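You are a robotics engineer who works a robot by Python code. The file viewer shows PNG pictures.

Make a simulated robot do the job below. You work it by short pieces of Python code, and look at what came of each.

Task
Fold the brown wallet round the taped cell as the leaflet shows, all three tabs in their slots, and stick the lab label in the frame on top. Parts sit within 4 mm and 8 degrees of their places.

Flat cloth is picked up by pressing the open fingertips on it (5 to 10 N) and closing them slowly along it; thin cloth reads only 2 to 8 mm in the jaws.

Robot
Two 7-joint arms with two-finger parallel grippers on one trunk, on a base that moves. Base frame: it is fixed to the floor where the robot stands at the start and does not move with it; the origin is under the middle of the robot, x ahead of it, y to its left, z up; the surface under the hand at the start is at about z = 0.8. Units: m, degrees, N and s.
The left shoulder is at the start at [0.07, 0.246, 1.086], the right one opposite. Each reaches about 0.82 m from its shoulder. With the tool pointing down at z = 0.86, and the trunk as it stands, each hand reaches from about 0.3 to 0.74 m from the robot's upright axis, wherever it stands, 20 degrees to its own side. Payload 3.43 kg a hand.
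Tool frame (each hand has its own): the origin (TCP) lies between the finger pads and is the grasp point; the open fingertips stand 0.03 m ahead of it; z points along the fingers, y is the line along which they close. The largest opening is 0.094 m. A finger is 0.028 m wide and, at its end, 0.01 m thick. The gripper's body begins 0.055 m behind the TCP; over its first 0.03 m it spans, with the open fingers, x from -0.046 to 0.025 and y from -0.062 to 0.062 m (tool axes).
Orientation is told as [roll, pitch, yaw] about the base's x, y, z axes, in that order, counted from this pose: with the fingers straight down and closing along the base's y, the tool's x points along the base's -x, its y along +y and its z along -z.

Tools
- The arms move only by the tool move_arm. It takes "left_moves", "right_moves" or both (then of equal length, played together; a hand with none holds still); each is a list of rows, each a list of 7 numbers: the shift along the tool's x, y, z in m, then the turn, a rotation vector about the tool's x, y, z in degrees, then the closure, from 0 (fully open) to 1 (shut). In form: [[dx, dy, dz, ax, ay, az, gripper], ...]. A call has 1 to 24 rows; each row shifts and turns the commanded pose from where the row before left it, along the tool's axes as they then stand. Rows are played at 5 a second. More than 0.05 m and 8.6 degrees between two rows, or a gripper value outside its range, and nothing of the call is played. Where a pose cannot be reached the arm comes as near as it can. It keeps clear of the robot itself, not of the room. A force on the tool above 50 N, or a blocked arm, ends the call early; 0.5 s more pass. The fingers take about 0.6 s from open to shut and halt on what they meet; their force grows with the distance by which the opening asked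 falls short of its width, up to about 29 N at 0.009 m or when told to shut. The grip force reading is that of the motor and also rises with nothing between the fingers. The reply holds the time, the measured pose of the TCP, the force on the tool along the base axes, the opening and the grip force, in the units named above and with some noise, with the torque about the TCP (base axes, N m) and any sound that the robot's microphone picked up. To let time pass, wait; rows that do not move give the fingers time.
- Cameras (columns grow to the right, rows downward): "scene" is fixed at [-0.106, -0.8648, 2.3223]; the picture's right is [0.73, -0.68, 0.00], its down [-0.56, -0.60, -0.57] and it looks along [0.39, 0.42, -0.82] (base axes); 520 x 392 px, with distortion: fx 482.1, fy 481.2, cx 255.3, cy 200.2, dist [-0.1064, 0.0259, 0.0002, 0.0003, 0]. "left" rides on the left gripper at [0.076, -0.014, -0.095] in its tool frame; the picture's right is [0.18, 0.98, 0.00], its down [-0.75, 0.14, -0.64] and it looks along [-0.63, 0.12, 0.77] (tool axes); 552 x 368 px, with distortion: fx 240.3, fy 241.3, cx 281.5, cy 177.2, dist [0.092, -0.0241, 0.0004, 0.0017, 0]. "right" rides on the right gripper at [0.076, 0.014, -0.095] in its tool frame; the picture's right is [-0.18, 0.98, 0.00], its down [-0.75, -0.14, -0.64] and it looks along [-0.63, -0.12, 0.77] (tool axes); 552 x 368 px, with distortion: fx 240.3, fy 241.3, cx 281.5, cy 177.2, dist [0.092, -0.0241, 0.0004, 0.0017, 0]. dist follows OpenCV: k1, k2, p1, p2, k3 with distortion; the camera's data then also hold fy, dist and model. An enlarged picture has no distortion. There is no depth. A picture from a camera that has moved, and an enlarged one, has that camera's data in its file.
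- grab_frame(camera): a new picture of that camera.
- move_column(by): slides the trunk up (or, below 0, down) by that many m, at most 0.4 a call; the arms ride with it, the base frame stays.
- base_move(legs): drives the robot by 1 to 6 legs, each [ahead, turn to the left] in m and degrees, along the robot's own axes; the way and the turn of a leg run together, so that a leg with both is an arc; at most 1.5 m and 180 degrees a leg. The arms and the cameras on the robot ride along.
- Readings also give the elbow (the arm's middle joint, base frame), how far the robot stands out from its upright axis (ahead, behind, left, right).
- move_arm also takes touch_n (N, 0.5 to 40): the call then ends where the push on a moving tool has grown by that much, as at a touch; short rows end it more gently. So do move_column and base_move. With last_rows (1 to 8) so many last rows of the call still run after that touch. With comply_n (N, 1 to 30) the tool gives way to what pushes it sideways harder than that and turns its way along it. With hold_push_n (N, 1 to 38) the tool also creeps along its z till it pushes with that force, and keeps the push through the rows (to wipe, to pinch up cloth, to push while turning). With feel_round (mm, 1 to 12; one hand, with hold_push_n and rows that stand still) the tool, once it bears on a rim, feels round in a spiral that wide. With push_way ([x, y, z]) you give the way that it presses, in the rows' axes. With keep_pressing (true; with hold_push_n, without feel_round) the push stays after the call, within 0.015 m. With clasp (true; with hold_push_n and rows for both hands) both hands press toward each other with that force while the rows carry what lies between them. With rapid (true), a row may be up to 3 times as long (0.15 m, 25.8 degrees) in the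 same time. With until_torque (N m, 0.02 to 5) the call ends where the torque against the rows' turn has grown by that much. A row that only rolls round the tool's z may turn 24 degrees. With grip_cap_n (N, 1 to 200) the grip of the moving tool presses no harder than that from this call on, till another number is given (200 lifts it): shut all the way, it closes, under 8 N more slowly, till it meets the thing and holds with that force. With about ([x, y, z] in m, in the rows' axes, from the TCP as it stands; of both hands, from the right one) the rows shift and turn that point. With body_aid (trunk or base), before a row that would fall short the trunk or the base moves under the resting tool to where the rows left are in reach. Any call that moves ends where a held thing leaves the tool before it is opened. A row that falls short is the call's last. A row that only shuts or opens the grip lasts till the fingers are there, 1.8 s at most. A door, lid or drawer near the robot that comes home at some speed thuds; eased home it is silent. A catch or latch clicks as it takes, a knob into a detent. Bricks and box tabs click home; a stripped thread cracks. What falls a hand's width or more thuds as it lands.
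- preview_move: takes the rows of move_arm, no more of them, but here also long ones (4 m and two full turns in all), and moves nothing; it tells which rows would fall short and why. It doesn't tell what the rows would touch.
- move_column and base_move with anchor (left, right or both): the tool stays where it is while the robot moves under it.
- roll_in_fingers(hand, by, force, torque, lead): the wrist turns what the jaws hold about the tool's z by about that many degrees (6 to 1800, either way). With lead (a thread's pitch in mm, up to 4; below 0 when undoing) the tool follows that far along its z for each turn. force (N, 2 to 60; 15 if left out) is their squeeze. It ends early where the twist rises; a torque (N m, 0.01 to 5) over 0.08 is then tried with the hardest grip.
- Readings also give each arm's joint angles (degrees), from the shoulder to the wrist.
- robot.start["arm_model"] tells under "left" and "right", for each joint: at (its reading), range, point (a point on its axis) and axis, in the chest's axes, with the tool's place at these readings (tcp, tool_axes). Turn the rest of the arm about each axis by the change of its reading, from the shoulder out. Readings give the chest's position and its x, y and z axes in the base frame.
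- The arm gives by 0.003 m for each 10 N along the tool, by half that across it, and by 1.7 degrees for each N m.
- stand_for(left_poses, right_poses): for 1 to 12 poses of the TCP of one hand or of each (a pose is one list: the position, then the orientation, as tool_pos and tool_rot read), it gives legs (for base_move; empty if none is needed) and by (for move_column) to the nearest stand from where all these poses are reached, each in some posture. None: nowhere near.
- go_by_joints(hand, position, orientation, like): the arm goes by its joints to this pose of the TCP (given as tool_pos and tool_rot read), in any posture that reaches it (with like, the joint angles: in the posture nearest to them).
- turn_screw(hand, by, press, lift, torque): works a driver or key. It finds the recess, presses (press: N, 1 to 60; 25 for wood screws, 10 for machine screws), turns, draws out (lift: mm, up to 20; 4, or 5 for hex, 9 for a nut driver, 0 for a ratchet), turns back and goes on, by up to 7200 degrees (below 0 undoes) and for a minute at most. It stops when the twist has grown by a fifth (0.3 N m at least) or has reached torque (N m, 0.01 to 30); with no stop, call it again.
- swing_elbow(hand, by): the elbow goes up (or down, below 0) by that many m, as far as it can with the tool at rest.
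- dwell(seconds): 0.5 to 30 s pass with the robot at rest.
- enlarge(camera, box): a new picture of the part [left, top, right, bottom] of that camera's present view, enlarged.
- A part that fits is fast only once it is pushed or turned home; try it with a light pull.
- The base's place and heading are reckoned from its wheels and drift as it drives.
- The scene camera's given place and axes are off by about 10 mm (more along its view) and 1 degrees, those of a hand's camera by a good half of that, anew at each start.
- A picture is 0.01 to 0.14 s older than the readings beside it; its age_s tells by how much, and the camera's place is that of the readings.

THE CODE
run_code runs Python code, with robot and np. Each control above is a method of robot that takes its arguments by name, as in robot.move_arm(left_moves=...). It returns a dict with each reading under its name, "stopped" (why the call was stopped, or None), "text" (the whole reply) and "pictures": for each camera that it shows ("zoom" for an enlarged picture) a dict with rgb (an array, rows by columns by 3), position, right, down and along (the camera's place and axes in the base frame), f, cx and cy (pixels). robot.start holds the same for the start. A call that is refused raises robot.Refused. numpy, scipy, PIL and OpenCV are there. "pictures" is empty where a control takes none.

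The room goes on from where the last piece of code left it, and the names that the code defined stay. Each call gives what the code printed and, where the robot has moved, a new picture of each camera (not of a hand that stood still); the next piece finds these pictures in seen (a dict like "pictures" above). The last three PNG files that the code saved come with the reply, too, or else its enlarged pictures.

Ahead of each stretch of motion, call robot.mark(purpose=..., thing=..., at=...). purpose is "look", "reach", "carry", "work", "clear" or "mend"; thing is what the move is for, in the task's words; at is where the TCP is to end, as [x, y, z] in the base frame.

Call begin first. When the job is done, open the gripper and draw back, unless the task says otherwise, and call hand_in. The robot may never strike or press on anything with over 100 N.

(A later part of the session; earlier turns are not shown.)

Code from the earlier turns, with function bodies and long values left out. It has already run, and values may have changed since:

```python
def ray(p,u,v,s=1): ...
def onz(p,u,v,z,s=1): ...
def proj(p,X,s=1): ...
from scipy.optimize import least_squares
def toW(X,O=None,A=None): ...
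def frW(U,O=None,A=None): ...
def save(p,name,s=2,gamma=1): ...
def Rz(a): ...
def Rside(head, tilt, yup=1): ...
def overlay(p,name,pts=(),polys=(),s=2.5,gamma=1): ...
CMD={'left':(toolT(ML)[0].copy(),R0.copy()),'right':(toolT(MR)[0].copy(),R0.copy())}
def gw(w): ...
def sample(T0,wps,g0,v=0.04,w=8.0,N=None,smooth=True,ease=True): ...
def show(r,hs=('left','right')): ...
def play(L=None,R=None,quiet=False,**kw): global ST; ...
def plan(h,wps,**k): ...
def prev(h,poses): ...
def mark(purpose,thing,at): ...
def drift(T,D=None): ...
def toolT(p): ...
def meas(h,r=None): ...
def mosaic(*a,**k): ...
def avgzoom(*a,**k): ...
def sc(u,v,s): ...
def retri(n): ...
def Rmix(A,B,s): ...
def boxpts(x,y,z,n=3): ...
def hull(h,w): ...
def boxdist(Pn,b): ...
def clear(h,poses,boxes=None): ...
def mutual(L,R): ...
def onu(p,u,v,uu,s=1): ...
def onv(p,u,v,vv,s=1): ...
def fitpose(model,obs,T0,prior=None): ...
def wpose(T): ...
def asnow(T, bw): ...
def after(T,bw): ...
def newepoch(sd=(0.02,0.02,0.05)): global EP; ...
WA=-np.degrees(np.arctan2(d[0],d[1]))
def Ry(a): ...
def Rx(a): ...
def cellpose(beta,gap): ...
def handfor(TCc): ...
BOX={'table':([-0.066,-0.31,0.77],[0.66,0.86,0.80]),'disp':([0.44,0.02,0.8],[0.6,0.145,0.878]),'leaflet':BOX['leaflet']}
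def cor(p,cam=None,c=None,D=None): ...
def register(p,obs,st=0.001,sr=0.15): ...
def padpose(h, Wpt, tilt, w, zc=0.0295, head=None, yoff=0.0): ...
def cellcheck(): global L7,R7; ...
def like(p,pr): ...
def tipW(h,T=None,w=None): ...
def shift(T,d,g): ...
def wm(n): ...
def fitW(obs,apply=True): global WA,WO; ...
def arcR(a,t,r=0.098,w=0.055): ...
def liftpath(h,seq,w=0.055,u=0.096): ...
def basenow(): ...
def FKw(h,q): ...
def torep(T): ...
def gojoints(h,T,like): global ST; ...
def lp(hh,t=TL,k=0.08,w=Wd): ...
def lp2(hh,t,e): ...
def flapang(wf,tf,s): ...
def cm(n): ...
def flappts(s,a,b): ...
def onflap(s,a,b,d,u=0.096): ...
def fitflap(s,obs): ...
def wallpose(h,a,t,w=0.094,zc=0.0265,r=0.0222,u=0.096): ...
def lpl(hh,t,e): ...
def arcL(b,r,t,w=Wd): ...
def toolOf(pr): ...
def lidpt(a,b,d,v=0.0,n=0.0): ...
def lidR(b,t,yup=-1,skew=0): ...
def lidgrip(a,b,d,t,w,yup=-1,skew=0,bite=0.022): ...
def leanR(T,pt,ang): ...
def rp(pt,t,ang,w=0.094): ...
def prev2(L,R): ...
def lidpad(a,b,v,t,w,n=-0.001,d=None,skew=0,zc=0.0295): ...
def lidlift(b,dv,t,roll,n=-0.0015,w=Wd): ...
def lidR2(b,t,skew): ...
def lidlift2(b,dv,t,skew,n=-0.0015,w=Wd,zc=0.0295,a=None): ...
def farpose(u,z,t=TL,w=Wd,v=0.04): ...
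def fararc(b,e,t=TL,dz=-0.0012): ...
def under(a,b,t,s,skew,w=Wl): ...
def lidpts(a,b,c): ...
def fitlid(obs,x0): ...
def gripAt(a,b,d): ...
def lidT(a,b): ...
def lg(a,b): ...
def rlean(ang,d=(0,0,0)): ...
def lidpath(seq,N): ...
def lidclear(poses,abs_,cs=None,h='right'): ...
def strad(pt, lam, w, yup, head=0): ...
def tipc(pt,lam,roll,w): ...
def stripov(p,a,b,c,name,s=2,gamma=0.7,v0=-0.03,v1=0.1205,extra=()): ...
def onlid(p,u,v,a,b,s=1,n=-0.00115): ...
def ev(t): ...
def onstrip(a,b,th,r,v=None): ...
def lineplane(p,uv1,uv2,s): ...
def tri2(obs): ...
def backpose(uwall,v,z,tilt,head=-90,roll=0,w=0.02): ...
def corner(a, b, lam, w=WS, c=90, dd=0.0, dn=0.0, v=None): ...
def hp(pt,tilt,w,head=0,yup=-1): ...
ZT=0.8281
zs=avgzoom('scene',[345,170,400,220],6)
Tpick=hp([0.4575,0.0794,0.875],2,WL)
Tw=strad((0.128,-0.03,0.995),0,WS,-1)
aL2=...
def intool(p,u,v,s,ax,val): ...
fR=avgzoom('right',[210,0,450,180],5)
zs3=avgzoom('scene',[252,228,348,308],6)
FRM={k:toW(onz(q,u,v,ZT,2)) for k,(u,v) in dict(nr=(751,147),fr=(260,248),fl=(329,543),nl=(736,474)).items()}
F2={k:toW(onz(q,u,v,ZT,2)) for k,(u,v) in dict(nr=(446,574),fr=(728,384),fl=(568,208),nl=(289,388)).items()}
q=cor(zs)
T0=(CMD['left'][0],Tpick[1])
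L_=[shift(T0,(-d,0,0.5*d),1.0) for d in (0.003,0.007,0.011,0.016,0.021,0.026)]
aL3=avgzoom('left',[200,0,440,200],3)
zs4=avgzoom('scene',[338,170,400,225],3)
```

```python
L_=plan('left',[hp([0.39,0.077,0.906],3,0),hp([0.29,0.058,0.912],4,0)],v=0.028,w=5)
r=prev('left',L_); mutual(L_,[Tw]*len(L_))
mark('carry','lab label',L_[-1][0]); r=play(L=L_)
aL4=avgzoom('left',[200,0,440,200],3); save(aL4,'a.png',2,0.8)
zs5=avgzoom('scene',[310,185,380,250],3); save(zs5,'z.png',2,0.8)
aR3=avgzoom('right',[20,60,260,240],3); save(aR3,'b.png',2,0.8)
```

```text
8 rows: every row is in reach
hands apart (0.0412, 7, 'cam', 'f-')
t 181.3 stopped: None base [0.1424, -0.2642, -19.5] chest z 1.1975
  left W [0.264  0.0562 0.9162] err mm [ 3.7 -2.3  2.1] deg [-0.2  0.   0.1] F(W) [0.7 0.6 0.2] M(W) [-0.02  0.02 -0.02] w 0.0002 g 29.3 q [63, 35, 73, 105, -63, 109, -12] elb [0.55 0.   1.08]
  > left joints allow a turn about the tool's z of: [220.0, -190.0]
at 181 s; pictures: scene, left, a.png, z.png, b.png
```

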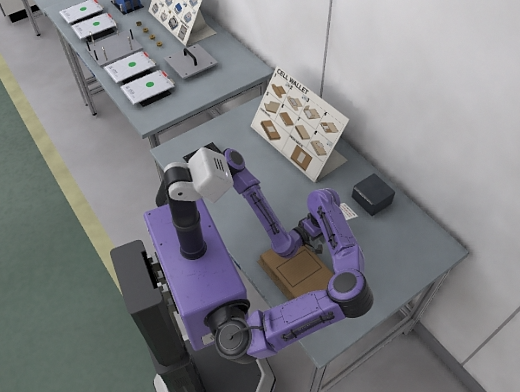

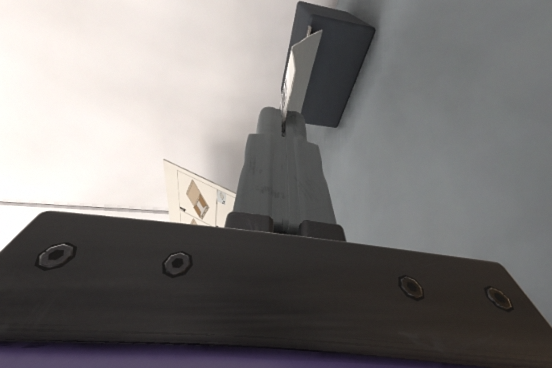

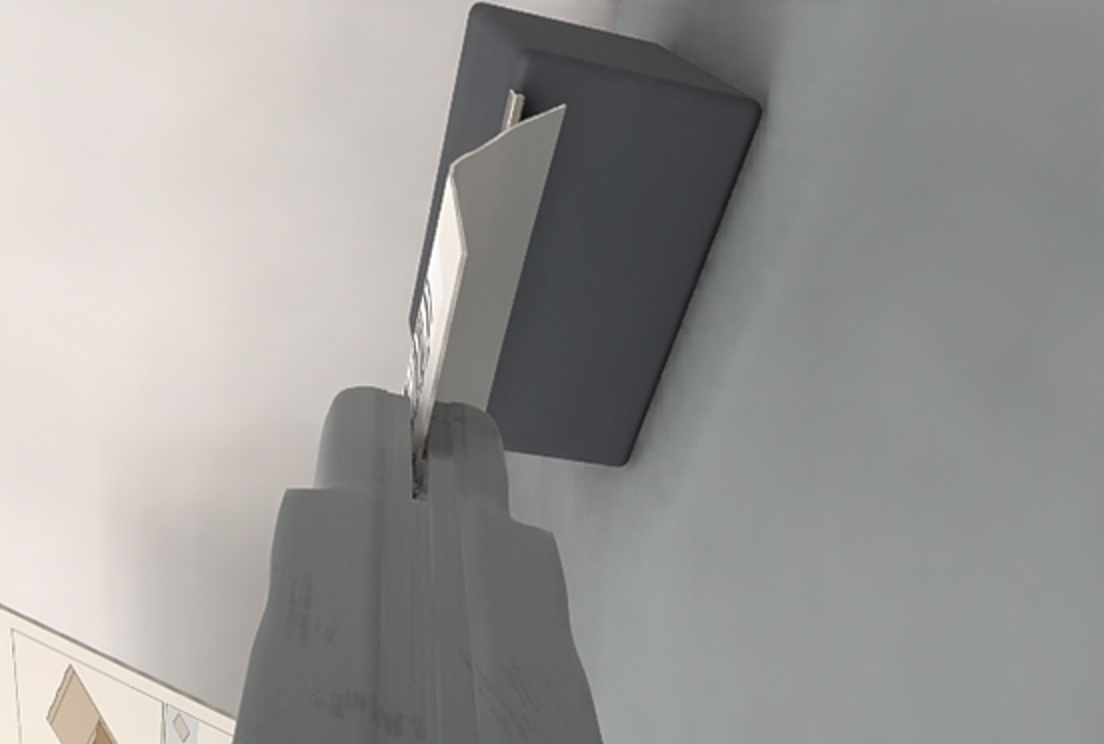

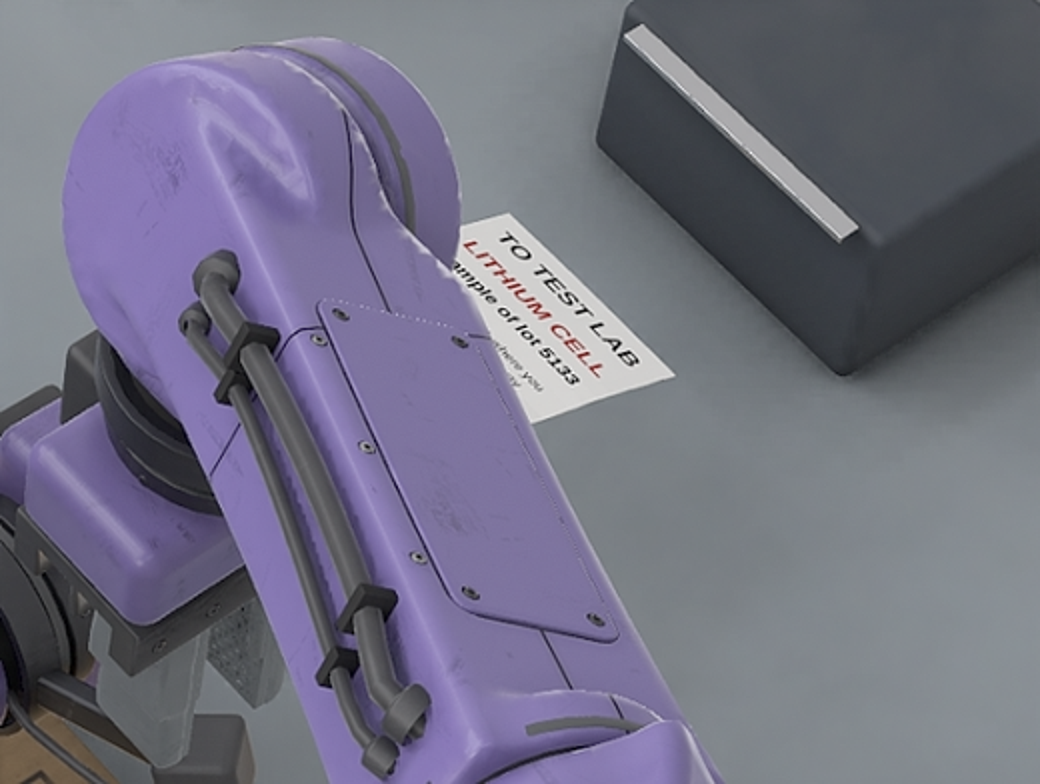

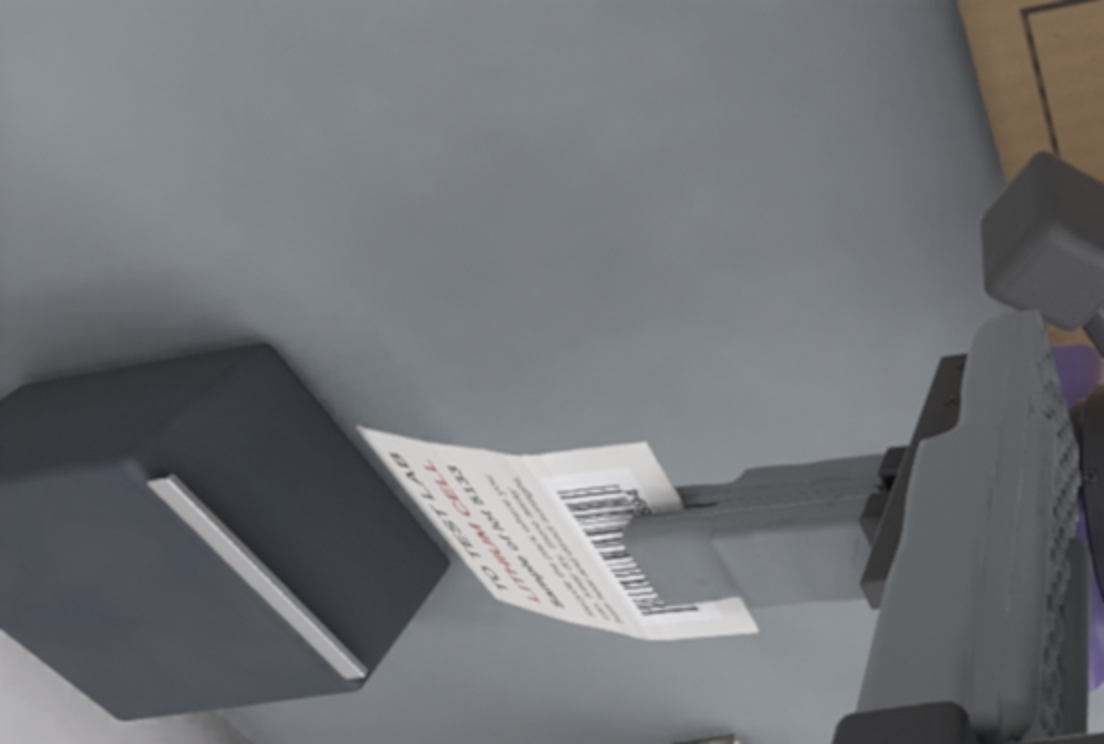

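```python
for xx in (0.037,0.0385):
    P=np.array([intool(aL4,u,v,2,0,xx) for u,v in ((464,254),(451,166),(506,130),(564,104))]); d=np.diff(P,axis=0)
    print(xx,P.round(4).tolist(),np.linalg.norm(d,axis=1).round(4),np.degrees(np.arctan2(d[:,1],d[:,2])).round(1))
LBL=0.1143;LBW=0.076
def labpts(x):
    # x: near edge centre in tool (x,z), yaw about tool y, bend1, bend2, pitch, y
    Q=Ry(x[2]); p=np.array([x[0],x[6],x[1]]); out={}; a=x[5]
    for i,b in enumerate((0,x[3],x[4],0)):
        out['r%d'%i]=p+Q@[LBW/2,0,0]; out['l%d'%i]=p-Q@[LBW/2,0,0]; a+=b
        p=p+Q@[0,np.sin(np.radians(a)),np.cos(np.radians(a))]*LBL/3
    return out
TLm=toolT(aL4)
obs=[(aL4,'r0',464,254,1),(aL4,'r1',451,166,1),(aL4,'r3',564,104,1),(aR3,'r0',646,442,.3),(aR3,'l0',758,631,.3),(aR3,'r1',529,455,.2),(aR3,'l1',650,641,.2),(aR3,'r3',357,426,.3),(aR3,'l3',496,600,.3),(zs5,'r3',675,377,.3),(zs5,'l3',509,213,.3)]
def f(x):
    d=labpts(x); r=[]
    for p,n,u,v,w in obs:
        off={id(aL4):np.zeros(2),id(aR3):x[7:9],id(zs5):x[9:11]}[id(p)]
        r.append((proj(cor(p),TLm[0]+TLm[1]@d[n],2)[0]+off-[u,v])*(1 if w==1 else w*2))
    return np.concatenate(r+[x[7:11]/6])
s=least_squares(f,[0,0.01,0,18,5,0,0,0,0,0,0],x_scale=[.001,.001,1,1,1,1,.001,1,1,1,1]); print(s.x.round(4),s.fun.round(1)); LX=s.x[:7]; print(labpts(LX))
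```

```text
0.037 [[0.037, -0.0, 0.0131], [0.037, 0.0001, 0.052], [0.037, 0.0109, 0.087], [0.037, 0.0267, 0.1293]] [0.0389 0.0366 0.0451] [ 0.3 17.1 20.5]
0.0385 [[0.0385, -0.0007, 0.0077], [0.0385, -0.0005, 0.0445], [0.0385, 0.0096, 0.0776], [0.0385, 0.0246, 0.1176]] [0.0368 0.0346 0.0427] [ 0.3 17.1 20.5]
[-0.0011  0.0135  0.4716 15.8731  6.9089  0.2225 -0.     -1.605  -2.5249
 -0.7047  1.4099] [-0.2  0.5  0.4 -0.7 -0.1 -0.   0.6  0.3  1.1  0.2 -3.   0.5  0.2 -0.7
 -0.1  0.8  0.3 -1.1  0.3 -0.8 -0.3  0.8 -0.3 -0.4 -0.1  0.2]
{'r0': array([ 0.0369, -0.    ,  0.0132]), 'l0': array([-0.0391, -0.    ,  0.0139]), 'r1': array([0.0372, 0.0001, 0.0513]), 'l1': array([-0.0388,  0.0001,  0.052 ]), 'r2': array([0.0375, 0.0107, 0.0879]), 'l2': array([-0.0385,  0.0107,  0.0886]), 'r3': array([0.0378, 0.0256, 0.123 ]), 'l3': array([-0.0382,  0.0256,  0.1236])}
at 181 s; pictures: none, as the robot has not moved
```

```python
from scipy.optimize import fsolve
l3=LBL/3
def shape(t,n):
    def g(a):
        c2,c3=np.cos(np.radians(a)); return [a[0]-t-9.1*(1.5*c2+0.5*c3-n*(c2+c3)),a[1]-a[0]-11*(0.5-n)*c3]
    return fsolve(g,[t+15,t+20])
def laypose(E,t,n=0,a=None):
    # far edge's middle at E (wallet frame), hand tilt t, the lid bearing n segment weights
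    a=shape(t,n) if a is None else a
    x=np.array(LX); x[3]=a[0]-t; x[4]=a[1]-a[0]; x[5]=0; d=labpts(x); R=Rside(WA+LYAW,t,-1)
    return (frW(E)-R@((d['r3']+d['l3'])/2),R,1.0)
LYAW=0.4
E0=np.array([0.0975+LBL/2,0.0005,ZT+0.0004])
print(shape(4,0))
for t,n in ((8,0),(12,0.5),(16,1.0),(20,1.4),(20,1.55)):
    T=laypose(E0,t,n); print(t,n,shape(t,n).round(1),toW(T[0]+T[1]@[0,0,0.03]),'low',toW(T[0]+T[1]@[0,0.0105,0.03])[2].round(4))
Th=laypose(E0+[0,0,0.008],9,0)
L_=plan('left',[laypose(E0+[0.11,0.024,0.035],6),laypose(E0+[0.02,0.003,0.018],8.5),Th],N=13)
Tr=(frW([0.136,0.0,0.885+0.03]),Rside(WA,90,-1),1.0)
R_=[Tw]*5+plan('right',[Tr],N=8)
ok=prev2(L_,R_); mutual(L_,R_); clear('left',L_,{k:BOX[k] for k in ('wal','table')})
Tf=laypose(E0,20,1.55); prev2(L_+[laypose(E0,14,.8),Tf,shift(Tf,(-0.035,0,0.012),0.8),shift(Tf,(-0.04,0.1,0.04),0.8)],R_+[Tr]*4)
```

```text
[20.8523 25.8039]
8 0 [24.4 29.2] [ 0.0653 -0.0003  0.8658] low 0.8554
12 0.5 [20.5 20.5] [ 0.0621 -0.0003  0.8597] low 0.8494
16 1.0 [15.9 10.5] [ 0.0597 -0.0003  0.8518] low 0.8417
20 1.4 [12.7  2.8] [ 0.0591 -0.0003  0.8461] low 0.8363
20 1.55 [10.  -1.5] [ 0.0587 -0.0003  0.8415] low 0.8316
13 rows: every row is in reach
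hands apart (0.0278, 9, 'f-', 'f+')
wal {'f+': (35.3, 12), 'body': (22.2, 10), 'motor': (37.0, 11)}
table {}
17 rows: every row is in reach
at 181 s; pictures: scene
```

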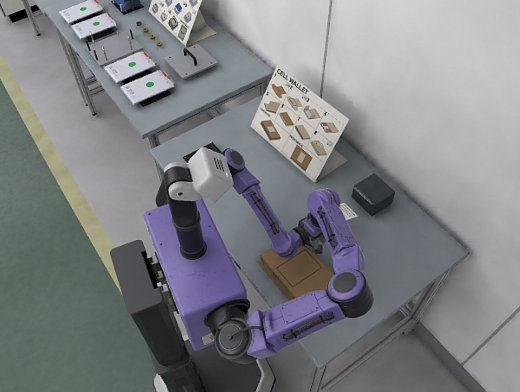

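```python
L_=plan('left',[laypose(E0+[0.11,0.024,0.035],6),laypose(E0+[0.025,0.003,0.02],8.5),laypose(E0+[0.003,0,0.011],9)],N=13)+[laypose(E0+[0.001,0,0.009],9),Th]
R_=[Tw]*8+plan('right',[Tr],N=7)
ok=prev2(L_,R_); mutual(L_,R_)
if ok:
    mark('carry','lab label',Th[0]); r=play(L=L_,R=R_)
    def labov(p,name,x,s=2,gamma=0.8):
        T=meas('left'); d=labpts(x); overlay(p,name,pts=[T[0]+T[1]@v for v in d.values()]+[frW(v) for v in FRM.values()],s=s,gamma=gamma)
    aL5=avgzoom('left',[220,0,460,200],3); labov(aL5,'a.png',LX)
    zs6=avgzoom('scene',[252,228,348,308],3); labov(zs6,'z.png',LX)
    aR4=mosaic('right',[180,0,480,200],2.5); labov(aR4,'b.png',LX,1.4)
```

```text
15 rows: every row is in reach
hands apart (0.0419, 0, 'cam', 'f-')
t 184.9 stopped: None base [0.1424, -0.2642, -19.5] chest z 1.1975
  left W [ 0.0365 -0.0013  0.8811] err mm [ 0.2 -0.8  1.2] deg [-0.  -0.   0.1] F(W) [-0.9  0.6  0. ] M(W) [ 0.04 -0.04  0.02] w 0.0002 g 28.4 q [28, 21, 80, 114, -110, 142, -50] elb [ 0.44 -0.03  0.95]
  right W [ 0.1322 -0.0003  0.917 ] err mm [-3.8  0.2  2. ] deg [-0.3 -0.1  0.1] F(W) [-1.2  0.3  0. ] M(W) [ 0.01 -0.03  0.01] w 0.0 g 22.3 q [101, 5, 64, 90, -56, -77, 1] elb [ 0.4  -0.61  1.24]
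  > left joints allow a turn about the tool's z of: [130.0, -230.0]
  > right joints allow a turn about the tool's z of: [190.0, -180.0]
at 185 s; pictures: scene, right, left, a.png, z.png, b.png
```

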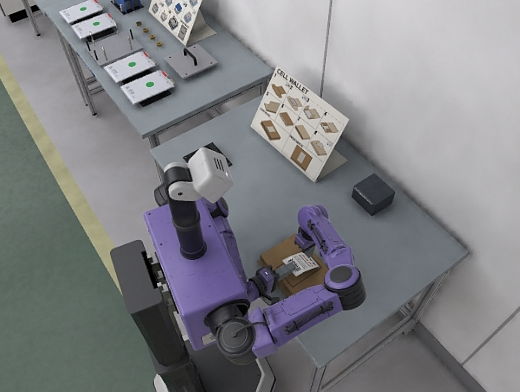

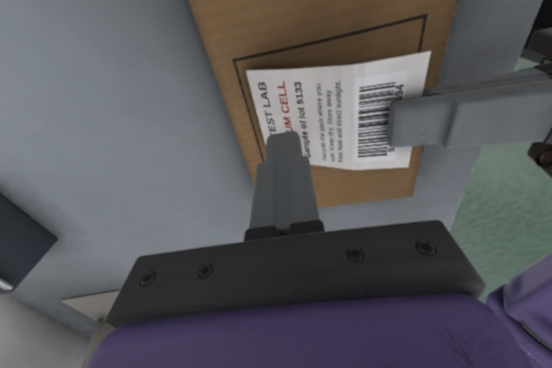

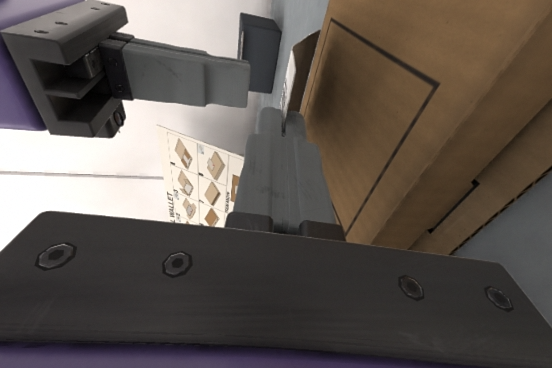

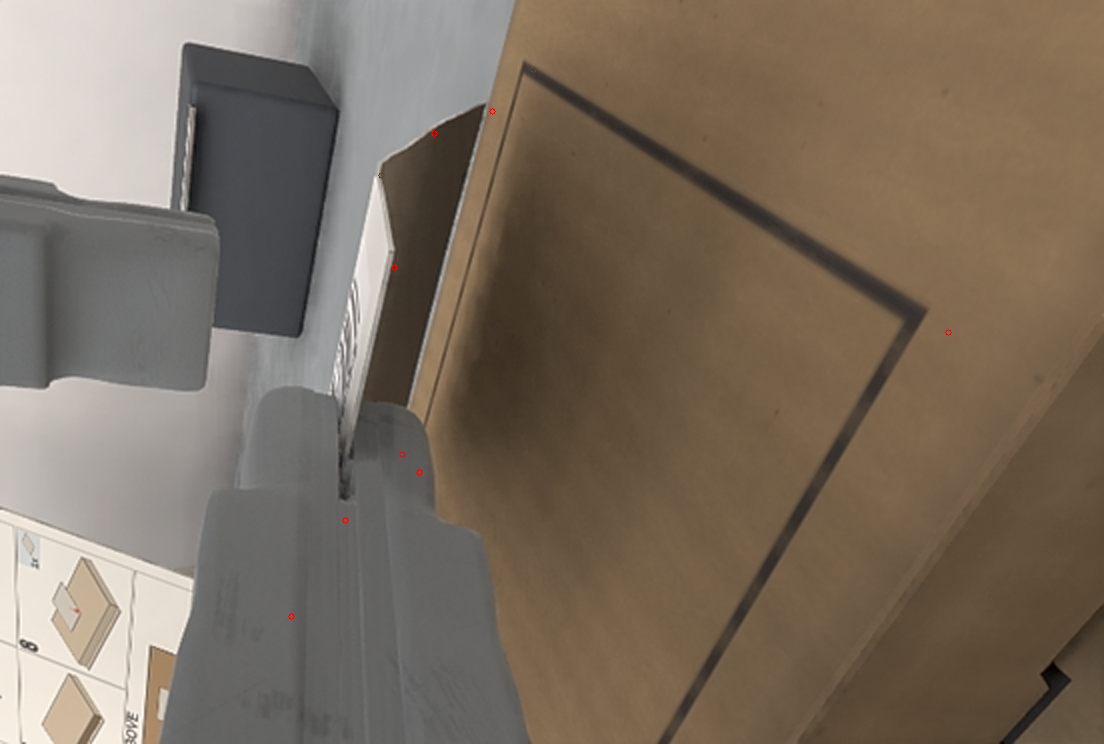

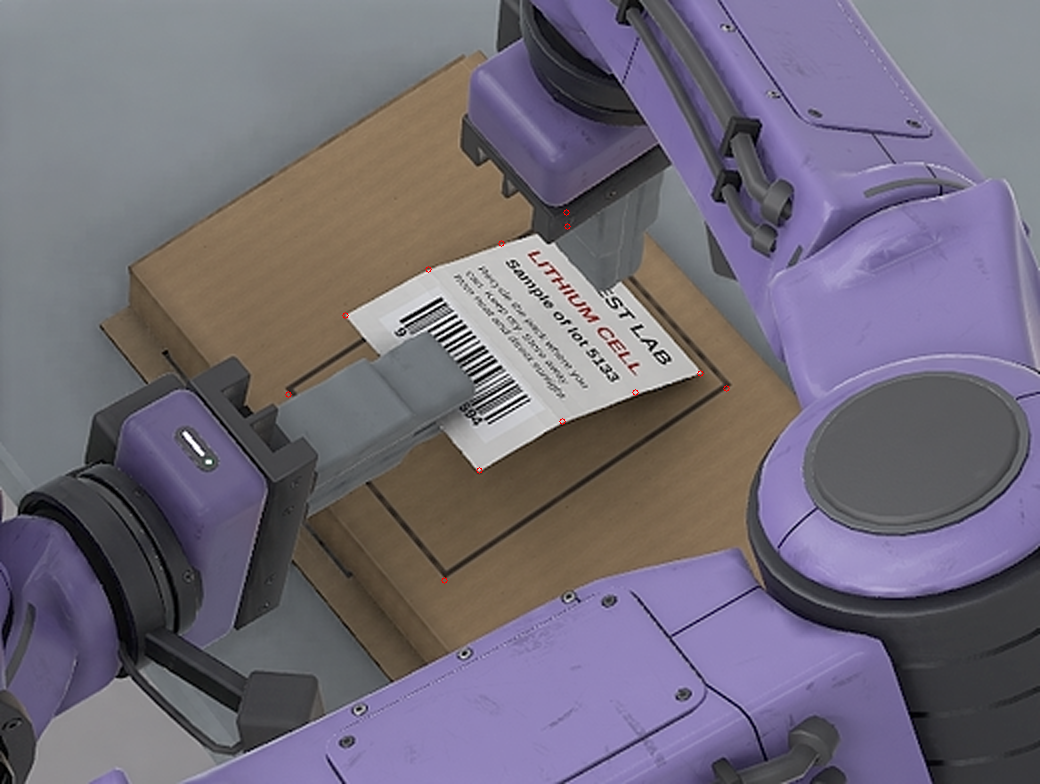

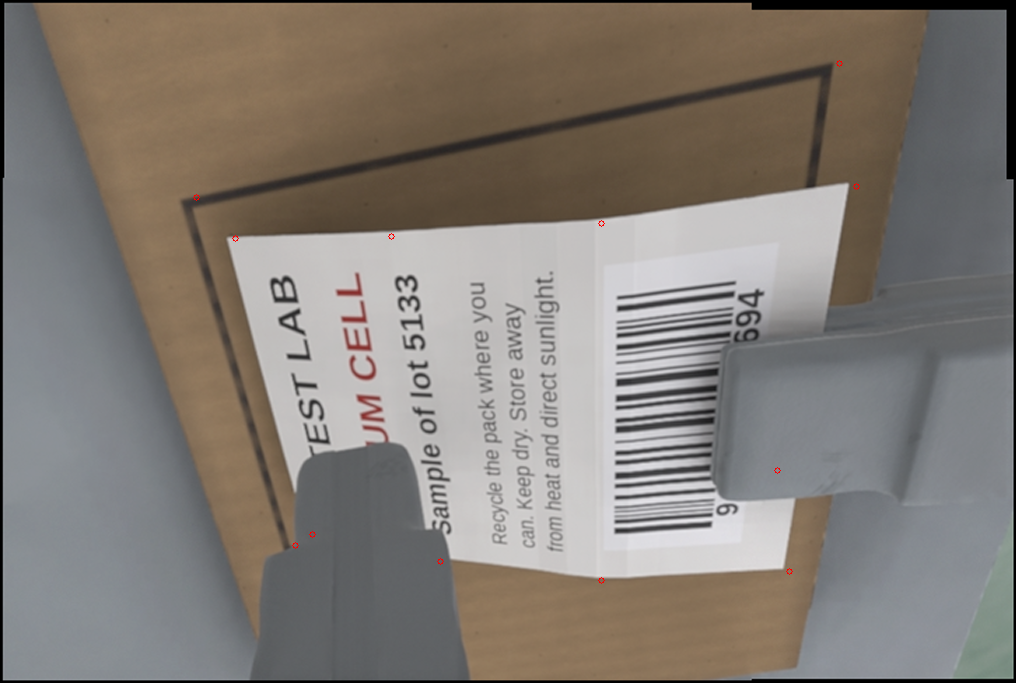

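```python
FC=np.array([0.0975,0.0005,ZT]); FN={k:frW(FC+[a*0.0649,b*0.0459,0]) for k,a,b in (('nr',-1,-1),('fr',1,-1),('fl',1,1),('nl',-1,1))}
gR=register(aR4,[(FN['nr'],*sc(828,69,1.4)),(FN['fr'],*sc(186,203,1.4)),(FN['fl'],*sc(287,546,1.4))],st=0.002)
gS=register(zs6,[(FN[k],*sc(u,v,2)) for k,(u,v) in dict(nr=(446,574),fr=(728,384),fl=(568,208),nl=(289,388)).items()],st=0.002)
gL=register(aL5,[(FN['nr'],*sc(917,312,2)),(FN['fr'],*sc(525,66,2))],st=0.002)
print('r0',tri2([(gR,849,184,1.4),(gS,479,470,2),(gL,392,251,2)]))
print('r3',tri2([(gR,227,237,1.4),(gS,701,371,2),(gL,485,103,2)]))
T=CMD['left']; print({k:toW(T[0]+T[1]@v) for k,v in labpts(LX).items() if k in('r0','r3','l0')})
print(toW(onz(gR,784,569,0.878,1.4)),toW(onz(gS,347,314,0.878,2)))
```

```text
reg [-1.4 -0.6 -0.5] [ 0.04 -0.02  0.  ] [-0.4 -0.1  0.6 -0.8 -0.   2.2]
reg [-0.2 -0.2 -0.1] [-0.04  0.01  0.03] [-0.   0.4 -0.1 -0.3 -0.1 -0.4  0.3  0.4]
reg [-3.8  0.2 -0.2] [ 0.   -0.   -0.05] [ 0.1  0.3 -0.1 -0.4]
r0 (array([ 0.0494, -0.0389,  0.8783]), [array([0.9, 0.8]), array([-0.1, -0.5]), array([ 2.4, -2.7])])
r3 (array([ 0.1542, -0.039 ,  0.837 ]), [array([0.7, 0.9]), array([ 0.1, -0.4]), array([ 1. , -1.6])])
{'r0': array([ 0.0495, -0.0373,  0.8779]), 'l0': array([0.0496, 0.0387, 0.8778]), 'r3': array([ 0.154 , -0.0375,  0.8354])}
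[0.0493 0.037  0.878 ] [0.05  0.037 0.878]
at 185 s; pictures: none, as the robot has not moved
```

```python
E1=E0+[0,0.0014,0]
L_=plan('left',[laypose(E1+[0,0,0.003],10,0),laypose(E1,11,0.1),laypose(E1,13.5,0.55),laypose(E1,16.5,1.0),laypose(E1,19.5,1.42)],N=8)
Tr2=(frW([0.136,0.0005,ZT+0.016+0.03]),Tr[1],1.0); R_=plan('right',[Tr2],N=8)
ok=prev2(L_,R_); mutual(L_,R_); clear('left',L_,{k:BOX[k] for k in ('wal','table')})
if ok:
    mark('carry','lab label',L_[-1][0]); r=play(L=L_,R=R_)
    aL6=avgzoom('left',[220,0,460,200],3); save(aL6,'a.png',2,0.8)
    zs7=avgzoom('scene',[252,228,348,308],3); save(zs7,'z.png',2,0.8)
    aR5=mosaic('right',[180,0,480,200],2.5); save(aR5,'b.png',1.4,0.8)
```

```text
8 rows: every row is in reach
hands apart (0.0579, 0, 'f-', 'f+')
wal {'f+': (6.2, 7), 'f-': (15.7, 7), 'body': (27.7, 1), 'motor': (34.8, 1)}
table {'f+': (35.2, 7), 'body': (28.7, 7)}
t 187.0 stopped: None base [0.1424, -0.2642, -19.5] chest z 1.1971
  left W [ 0.0304 -0.0011  0.856 ] err mm [-0.5 -1.9  1.3] deg [0.1 0.2 0. ] F(W) [ 0.   0.7 -0.5] M(W) [-0.02 -0.    0.08] w 0.0002 g 29.2 q [30, 22, 80, 116, -98, 142, -47] elb [ 0.45 -0.02  0.95]
  right W [ 0.1348 -0.0021  0.8761] err mm [-1.5 -2.4  2. ] deg [-0.3 -0.1  0.1] F(W) [-0.7  0.8 -1.1] M(W) [ 0.01  0.01 -0.01] w 0.0 g 22.5 q [97, 4, 62, 88, -61, -74, 0] elb [ 0.4  -0.61  1.22]
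  > left joints allow a turn about the tool's z of: [130.0, -220.0]
  > right joints allow a turn about the tool's z of: [200.0, -180.0]
at 187 s; pictures: scene, right, left, a.png, z.png, b.png
```

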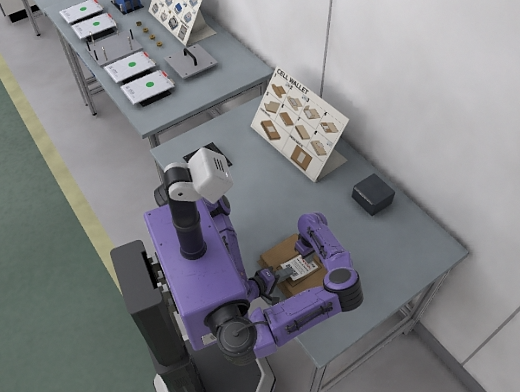

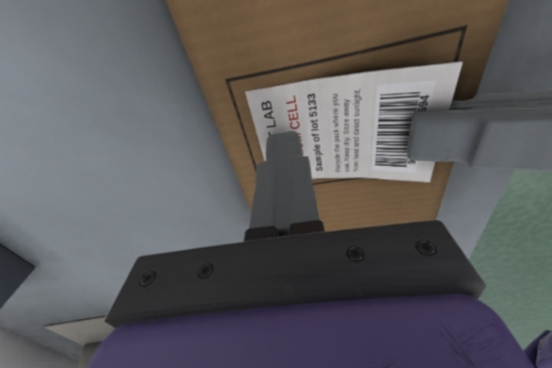

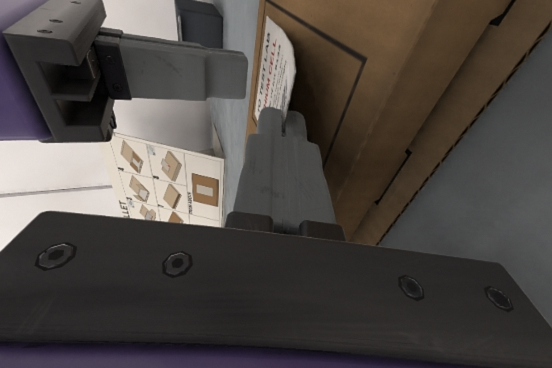

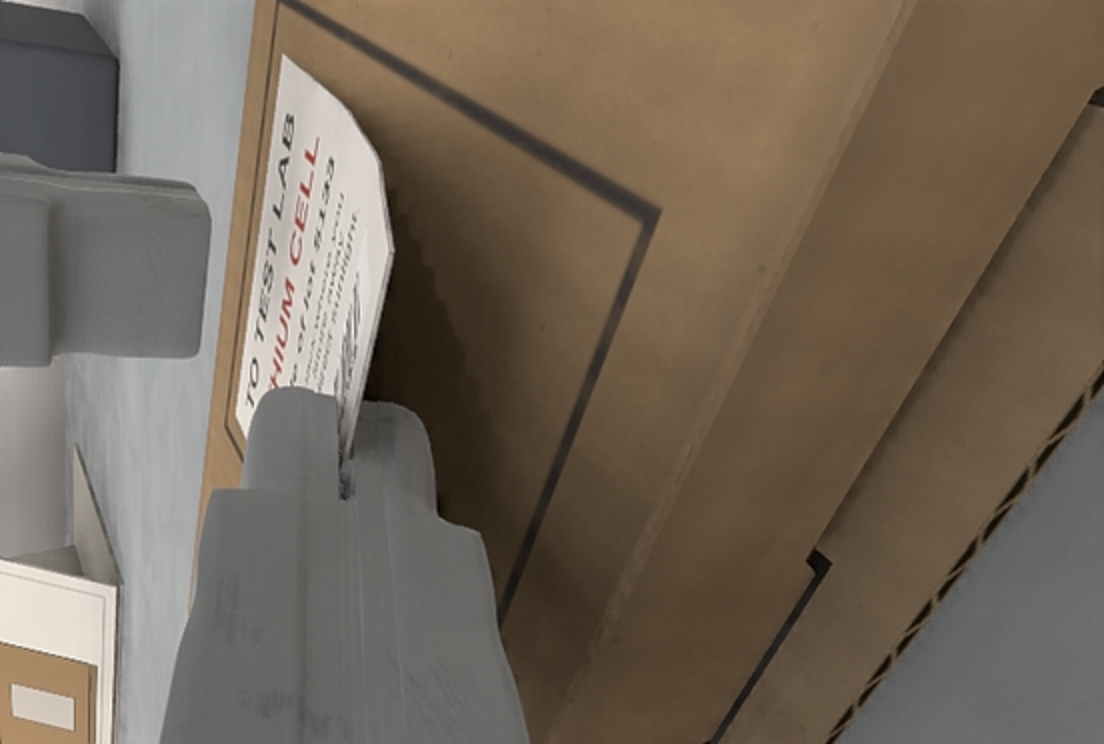

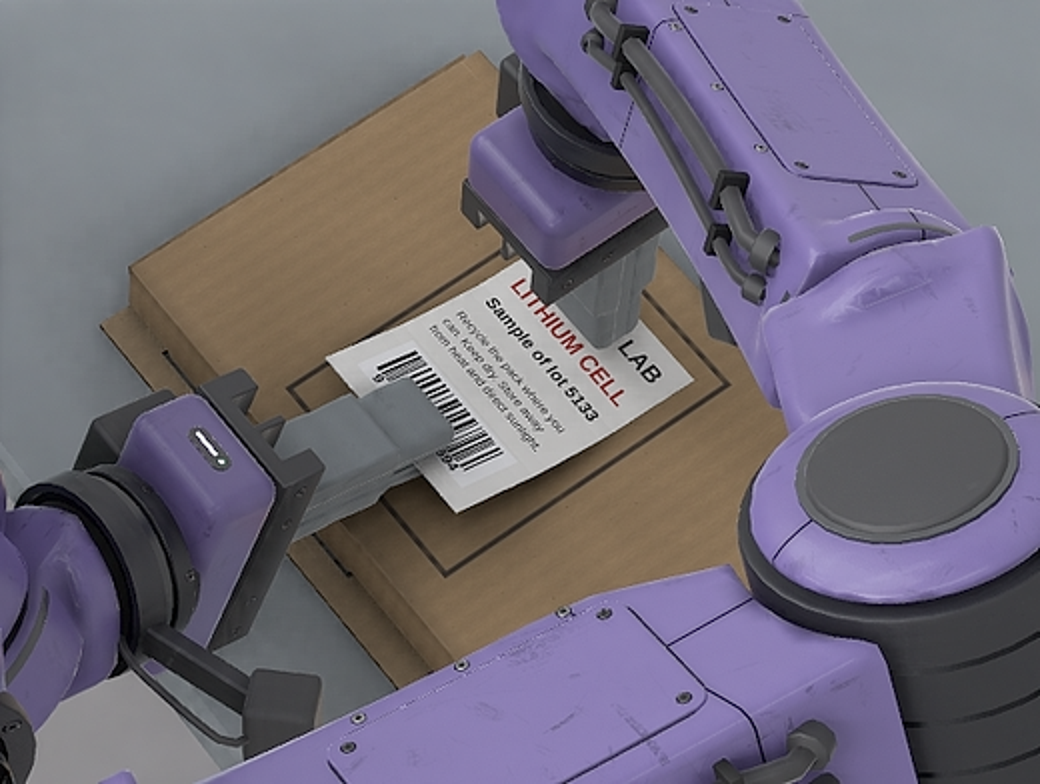

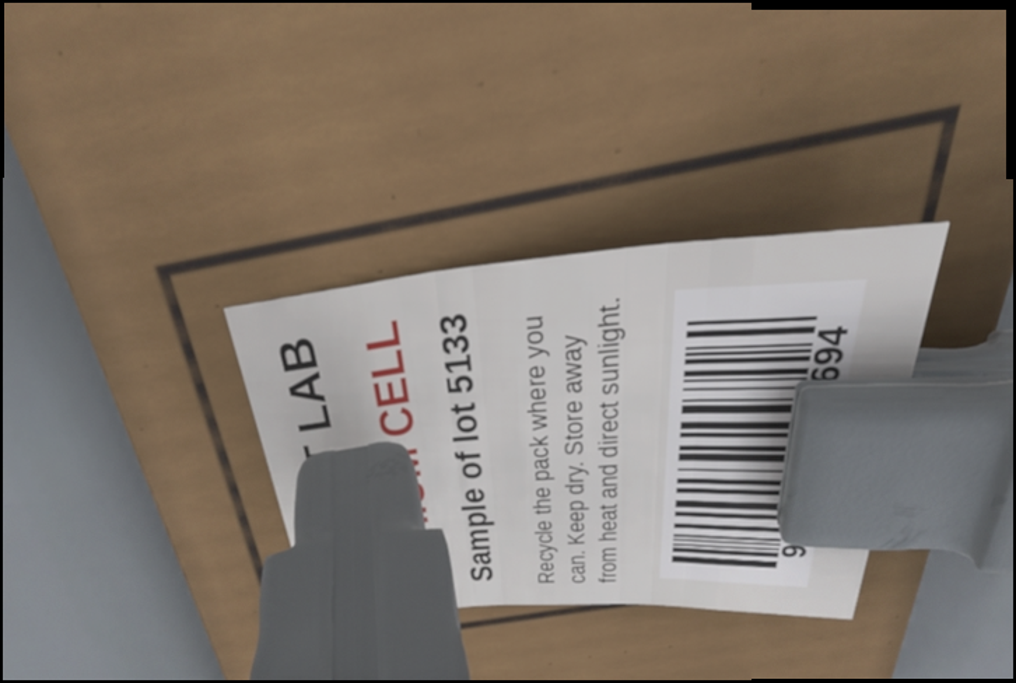

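```python
gR=register(aR5,[(FN['nr'],*sc(952,113,1.4)),(FN['fr'],*sc(163,271,1.4))],st=0.002)
gS=register(zs7,[(FN[k],*sc(u,v,2)) for k,(u,v) in dict(nr=(446,574),fr=(728,384),fl=(568,208),nl=(289,388)).items()],st=0.002)
gL=register(aL6,[(FN['nr'],*sc(650,217,2)),(FN['fl'],*sc(226,427,2))],st=0.002)
print('target r3',FC+[LBL/2,-LBW/2,0])
print('r0',tri2([(gR,948,221,1.4),(gS,458,513,2),(gL,392,251,2)]))
print('r3',tri2([(gR,223,308,1.4),(gS,695,379,2),(gL,284,54,2)]),toW(onz(gR,223,308,ZT+0.0007,1.4)),toW(onz(gS,695,379,ZT+0.0007,2)))
print('r2',onv(gL,350,109,-0.038,2),'r1',onv(gL,379,163,-0.038,2))
T=toolOf(gR); print('right tips',toW(T[0]+T[1]@[0,0,0.03]))
```

```text
reg [-1.   0.4 -0.5] [ 0.01  0.01 -0.  ] [-0.   0.   0.1 -0. ]
reg [-0.2 -0.2 -0.1] [-0.04  0.01  0.03] [-0.   0.4 -0.1 -0.3 -0.1 -0.4  0.3  0.4]
reg [-3.3  0.6 -0.5] [ 0.05 -0.06 -0.13] [ 0.3  0.4 -1.  -1.5]
target r3 [ 0.1547 -0.0375  0.8281]
r0 (array([ 0.043 , -0.037 ,  0.8505]), [array([-0.5, -0.1]), array([-0.8, -0.4]), array([ 0.5, -2.7])])
r3 (array([ 0.154 , -0.0371,  0.8279]), [array([-0.2,  0.2]), array([0. , 0.3]), array([-0.2,  0.5])]) [ 0.1538 -0.0374  0.8288] [ 0.1537 -0.0373  0.8288]
r2 [ 0.106 -0.038  0.832] r1 [ 0.074  -0.038   0.8398]
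right tips [ 0.1345 -0.0013  0.8459]
at 187 s; pictures: none, as the robot has not moved
```

```python
T0=CMD['right']; R_=[shift(T0,(0.001,0.001,-d),1.0) for d in (0.005,0.010,0.014,0.017,0.019,0.021,0.023)]
TL=CMD['left']; L_=[shift(TL,np.array([0.0005,0,-0.003])*k,1.0) for k in (0.5,1,1,1,1,1,1)]
mark('work','lab label',frW([0.136,0.0005,ZT+0.03])); r=play(L=L_,R=R_,touch_n=4)
r=play(R=[(CMD['right'][0],Tr[1],1.0)]*5,hold_push_n=8,keep_pressing=True); show(r,('left',))
aL7=avgzoom('left',[220,0,460,200],3); save(aL7,'a.png',2,0.8)
aR6=mosaic('right',[180,0,480,200],2.5); save(aR6,'b.png',1.4,0.8)
```

```text
t 188.8 stopped: stopped in row 7 (right hand): the force on the tool changed by as much as was asked; the commanded pose now lies on the row's line, as far along as the tool got base [0.1424, -0.2642, -19.5] chest z 1.197
  left W [ 0.0317 -0.0013  0.8527] err mm [0. 0. 0.] deg [0. 0. 0.] F(W) [-0.5 -0.2  0.2] M(W) [ 0.01 -0.05 -0.01] w 0.0002 g 28.7 q [31, 22, 79, 115, -97, 142, -46] elb [ 0.45 -0.03  0.96]
  right W [ 0.1356 -0.      0.8594] err mm [0. 0. 0.] deg [0. 0. 0.] F(W) [-0.2 -0.7 -0.4] M(W) [ 0.01  0.   -0.02] w 0.0 g 22.2 q [95, 2, 60, 86, -62, -72, -1] elb [ 0.4  -0.6   1.21]
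  > left joints allow a turn about the tool's z of: [130.0, -220.0]
  > right joints allow a turn about the tool's z of: [200.0, -180.0]
  > stopped in row 7 (right hand): the force on the tool changed by as much as was asked; the commanded pose now lies on the row's line, as far along as the tool got
t 190.0 stopped: None base [0.1424, -0.2642, -19.5] chest z 1.1971
  right W [0.1356 0.0011 0.8585] err mm [0. 0. 0.] deg [0. 0. 0.] F(W) [-1.7 -1.6  7.7] M(W) [-0.12  0.03  0.  ] w 0.0 g 22.9 q [95, 2, 60, 86, -63, -72, -1] elb [ 0.41 -0.6   1.21]
  > right joints allow a turn about the tool's z of: [200.0, -180.0]
t 190.0 stopped: None base [0.1424, -0.2642, -19.5] chest z 1.1971
  left W [ 0.0315 -0.0013  0.8528] err mm [-0.2 -0.   0.1] deg [ 0.1 -0.   0. ] F(W) [1.4 0.4 0.5] M(W) [0.03 0.01 0.06] w 0.0002 g 28.8 q [31, 22, 79, 115, -97, 142, -46] elb [ 0.45 -0.03  0.96]
  > right joints allow a turn about the tool's z of: [200.0, -180.0]
at 190 s; pictures: scene, right, a.png, b.png
```

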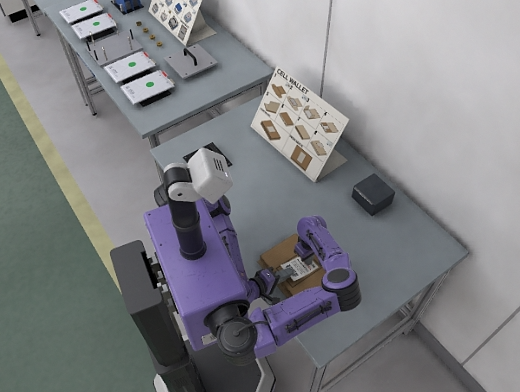

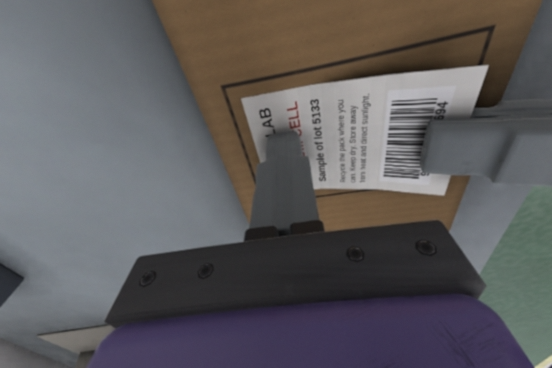

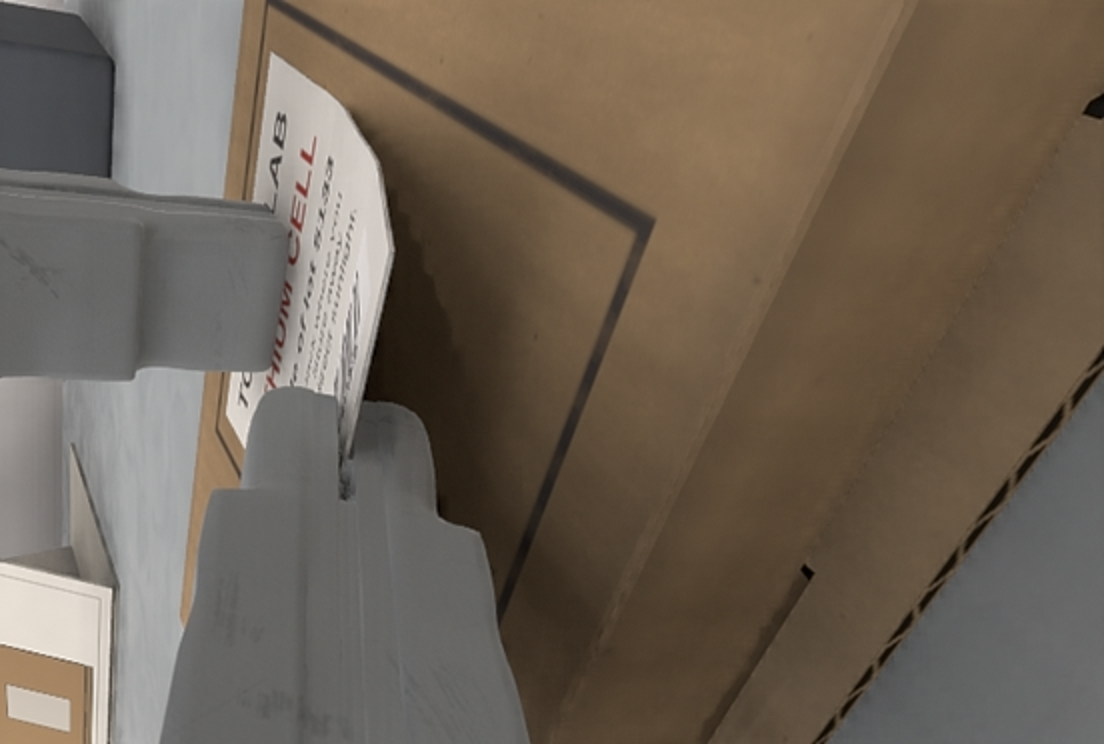

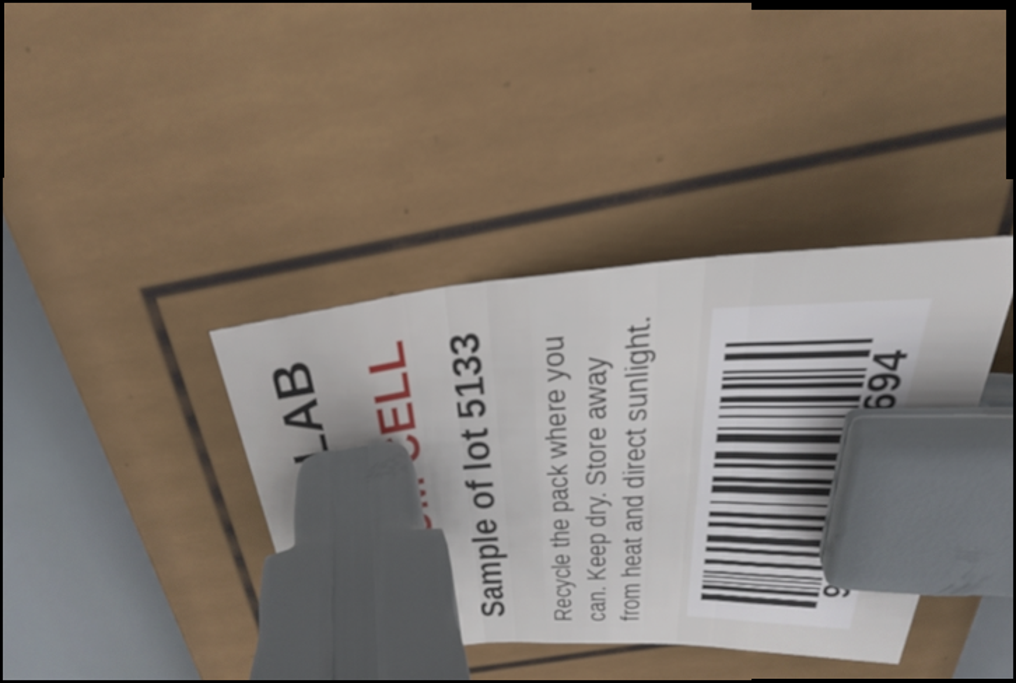

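```python
TL=CMD['left']; g=gw(0.013); up=-TL[1][:,1]*0.004
L_=[(TL[0]+up*0.6,TL[1],g),(TL[0]+up,TL[1],g)]
Te=hp([0.0,0.04,0.866],14,0.013)
L_+=sample(L_[-1],[(TL[0]+up-TL[1][:,2]*0.024,TL[1],g),(TL[0]+up-TL[1][:,2]*0.042+Rz(WA)@[0,0.01,0],Rmix(TL[1],Te[1],0.4),g),Te],g,N=7)
r=prev('left',L_); clear('left',L_,{k:BOX[k] for k in ('wal','table')}); mutual([Te],[(frW([0.058,0,ZT+0.03]),Tr[1],1.0)])
if 'every row' in r['text']:
    mark('clear','lab label',Te[0]); r=play(L=L_); show(r,('right',))
    aL8=avgzoom('left',[220,0,460,200],3); save(aL8,'a.png',2,0.8)
    zs8=avgzoom('scene',[252,228,348,308],3); save(zs8,'z.png',2,0.8)
    aR7=mosaic('right',[200,0,530,220],2.5); save(aR7,'b.png',1.3,0.8)
```

```text
9 rows: every row is in reach
wal {'f+': (0.3, 0), 'f-': (21.9, 0), 'body': (34.4, 1), 'motor': (33.7, 0)}
table {'f+': (29.3, 0), 'body': (29.2, 0)}
hands apart (0.0319, 0, 'f-', 'body')
t 192.5 stopped: None base [0.1424, -0.2642, -19.5] chest z 1.1972
  left W [-0.0312  0.0388  0.8746] err mm [-2.3 -1.   1.3] deg [-0.1 -0.1 -0.1] F(W) [ 0.2 -0.4  0.2] M(W) [-0.01 -0.01  0.01] w 0.0132 g 0.0 q [15, 28, 80, 122, -121, 142, -53] elb [0.39 0.02 0.94]
  > left joints allow a turn about the tool's z of: [130.0, -230.0]
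t 192.5 stopped: None base [0.1424, -0.2642, -19.5] chest z 1.1972
  right W [0.1355 0.0012 0.8585] err mm [-0.   0.1  0. ] deg [0. 0. 0.] F(W) [-1.1 -0.6  7.8] M(W) [-0.09  0.05 -0.02] w 0.0 g 22.2 q [95, 2, 60, 86, -63, -72, -1] elb [ 0.41 -0.6   1.21]
  > left joints allow a turn about the tool's z of: [130.0, -230.0]
at 192 s; pictures: scene, left, a.png, z.png, b.png
```

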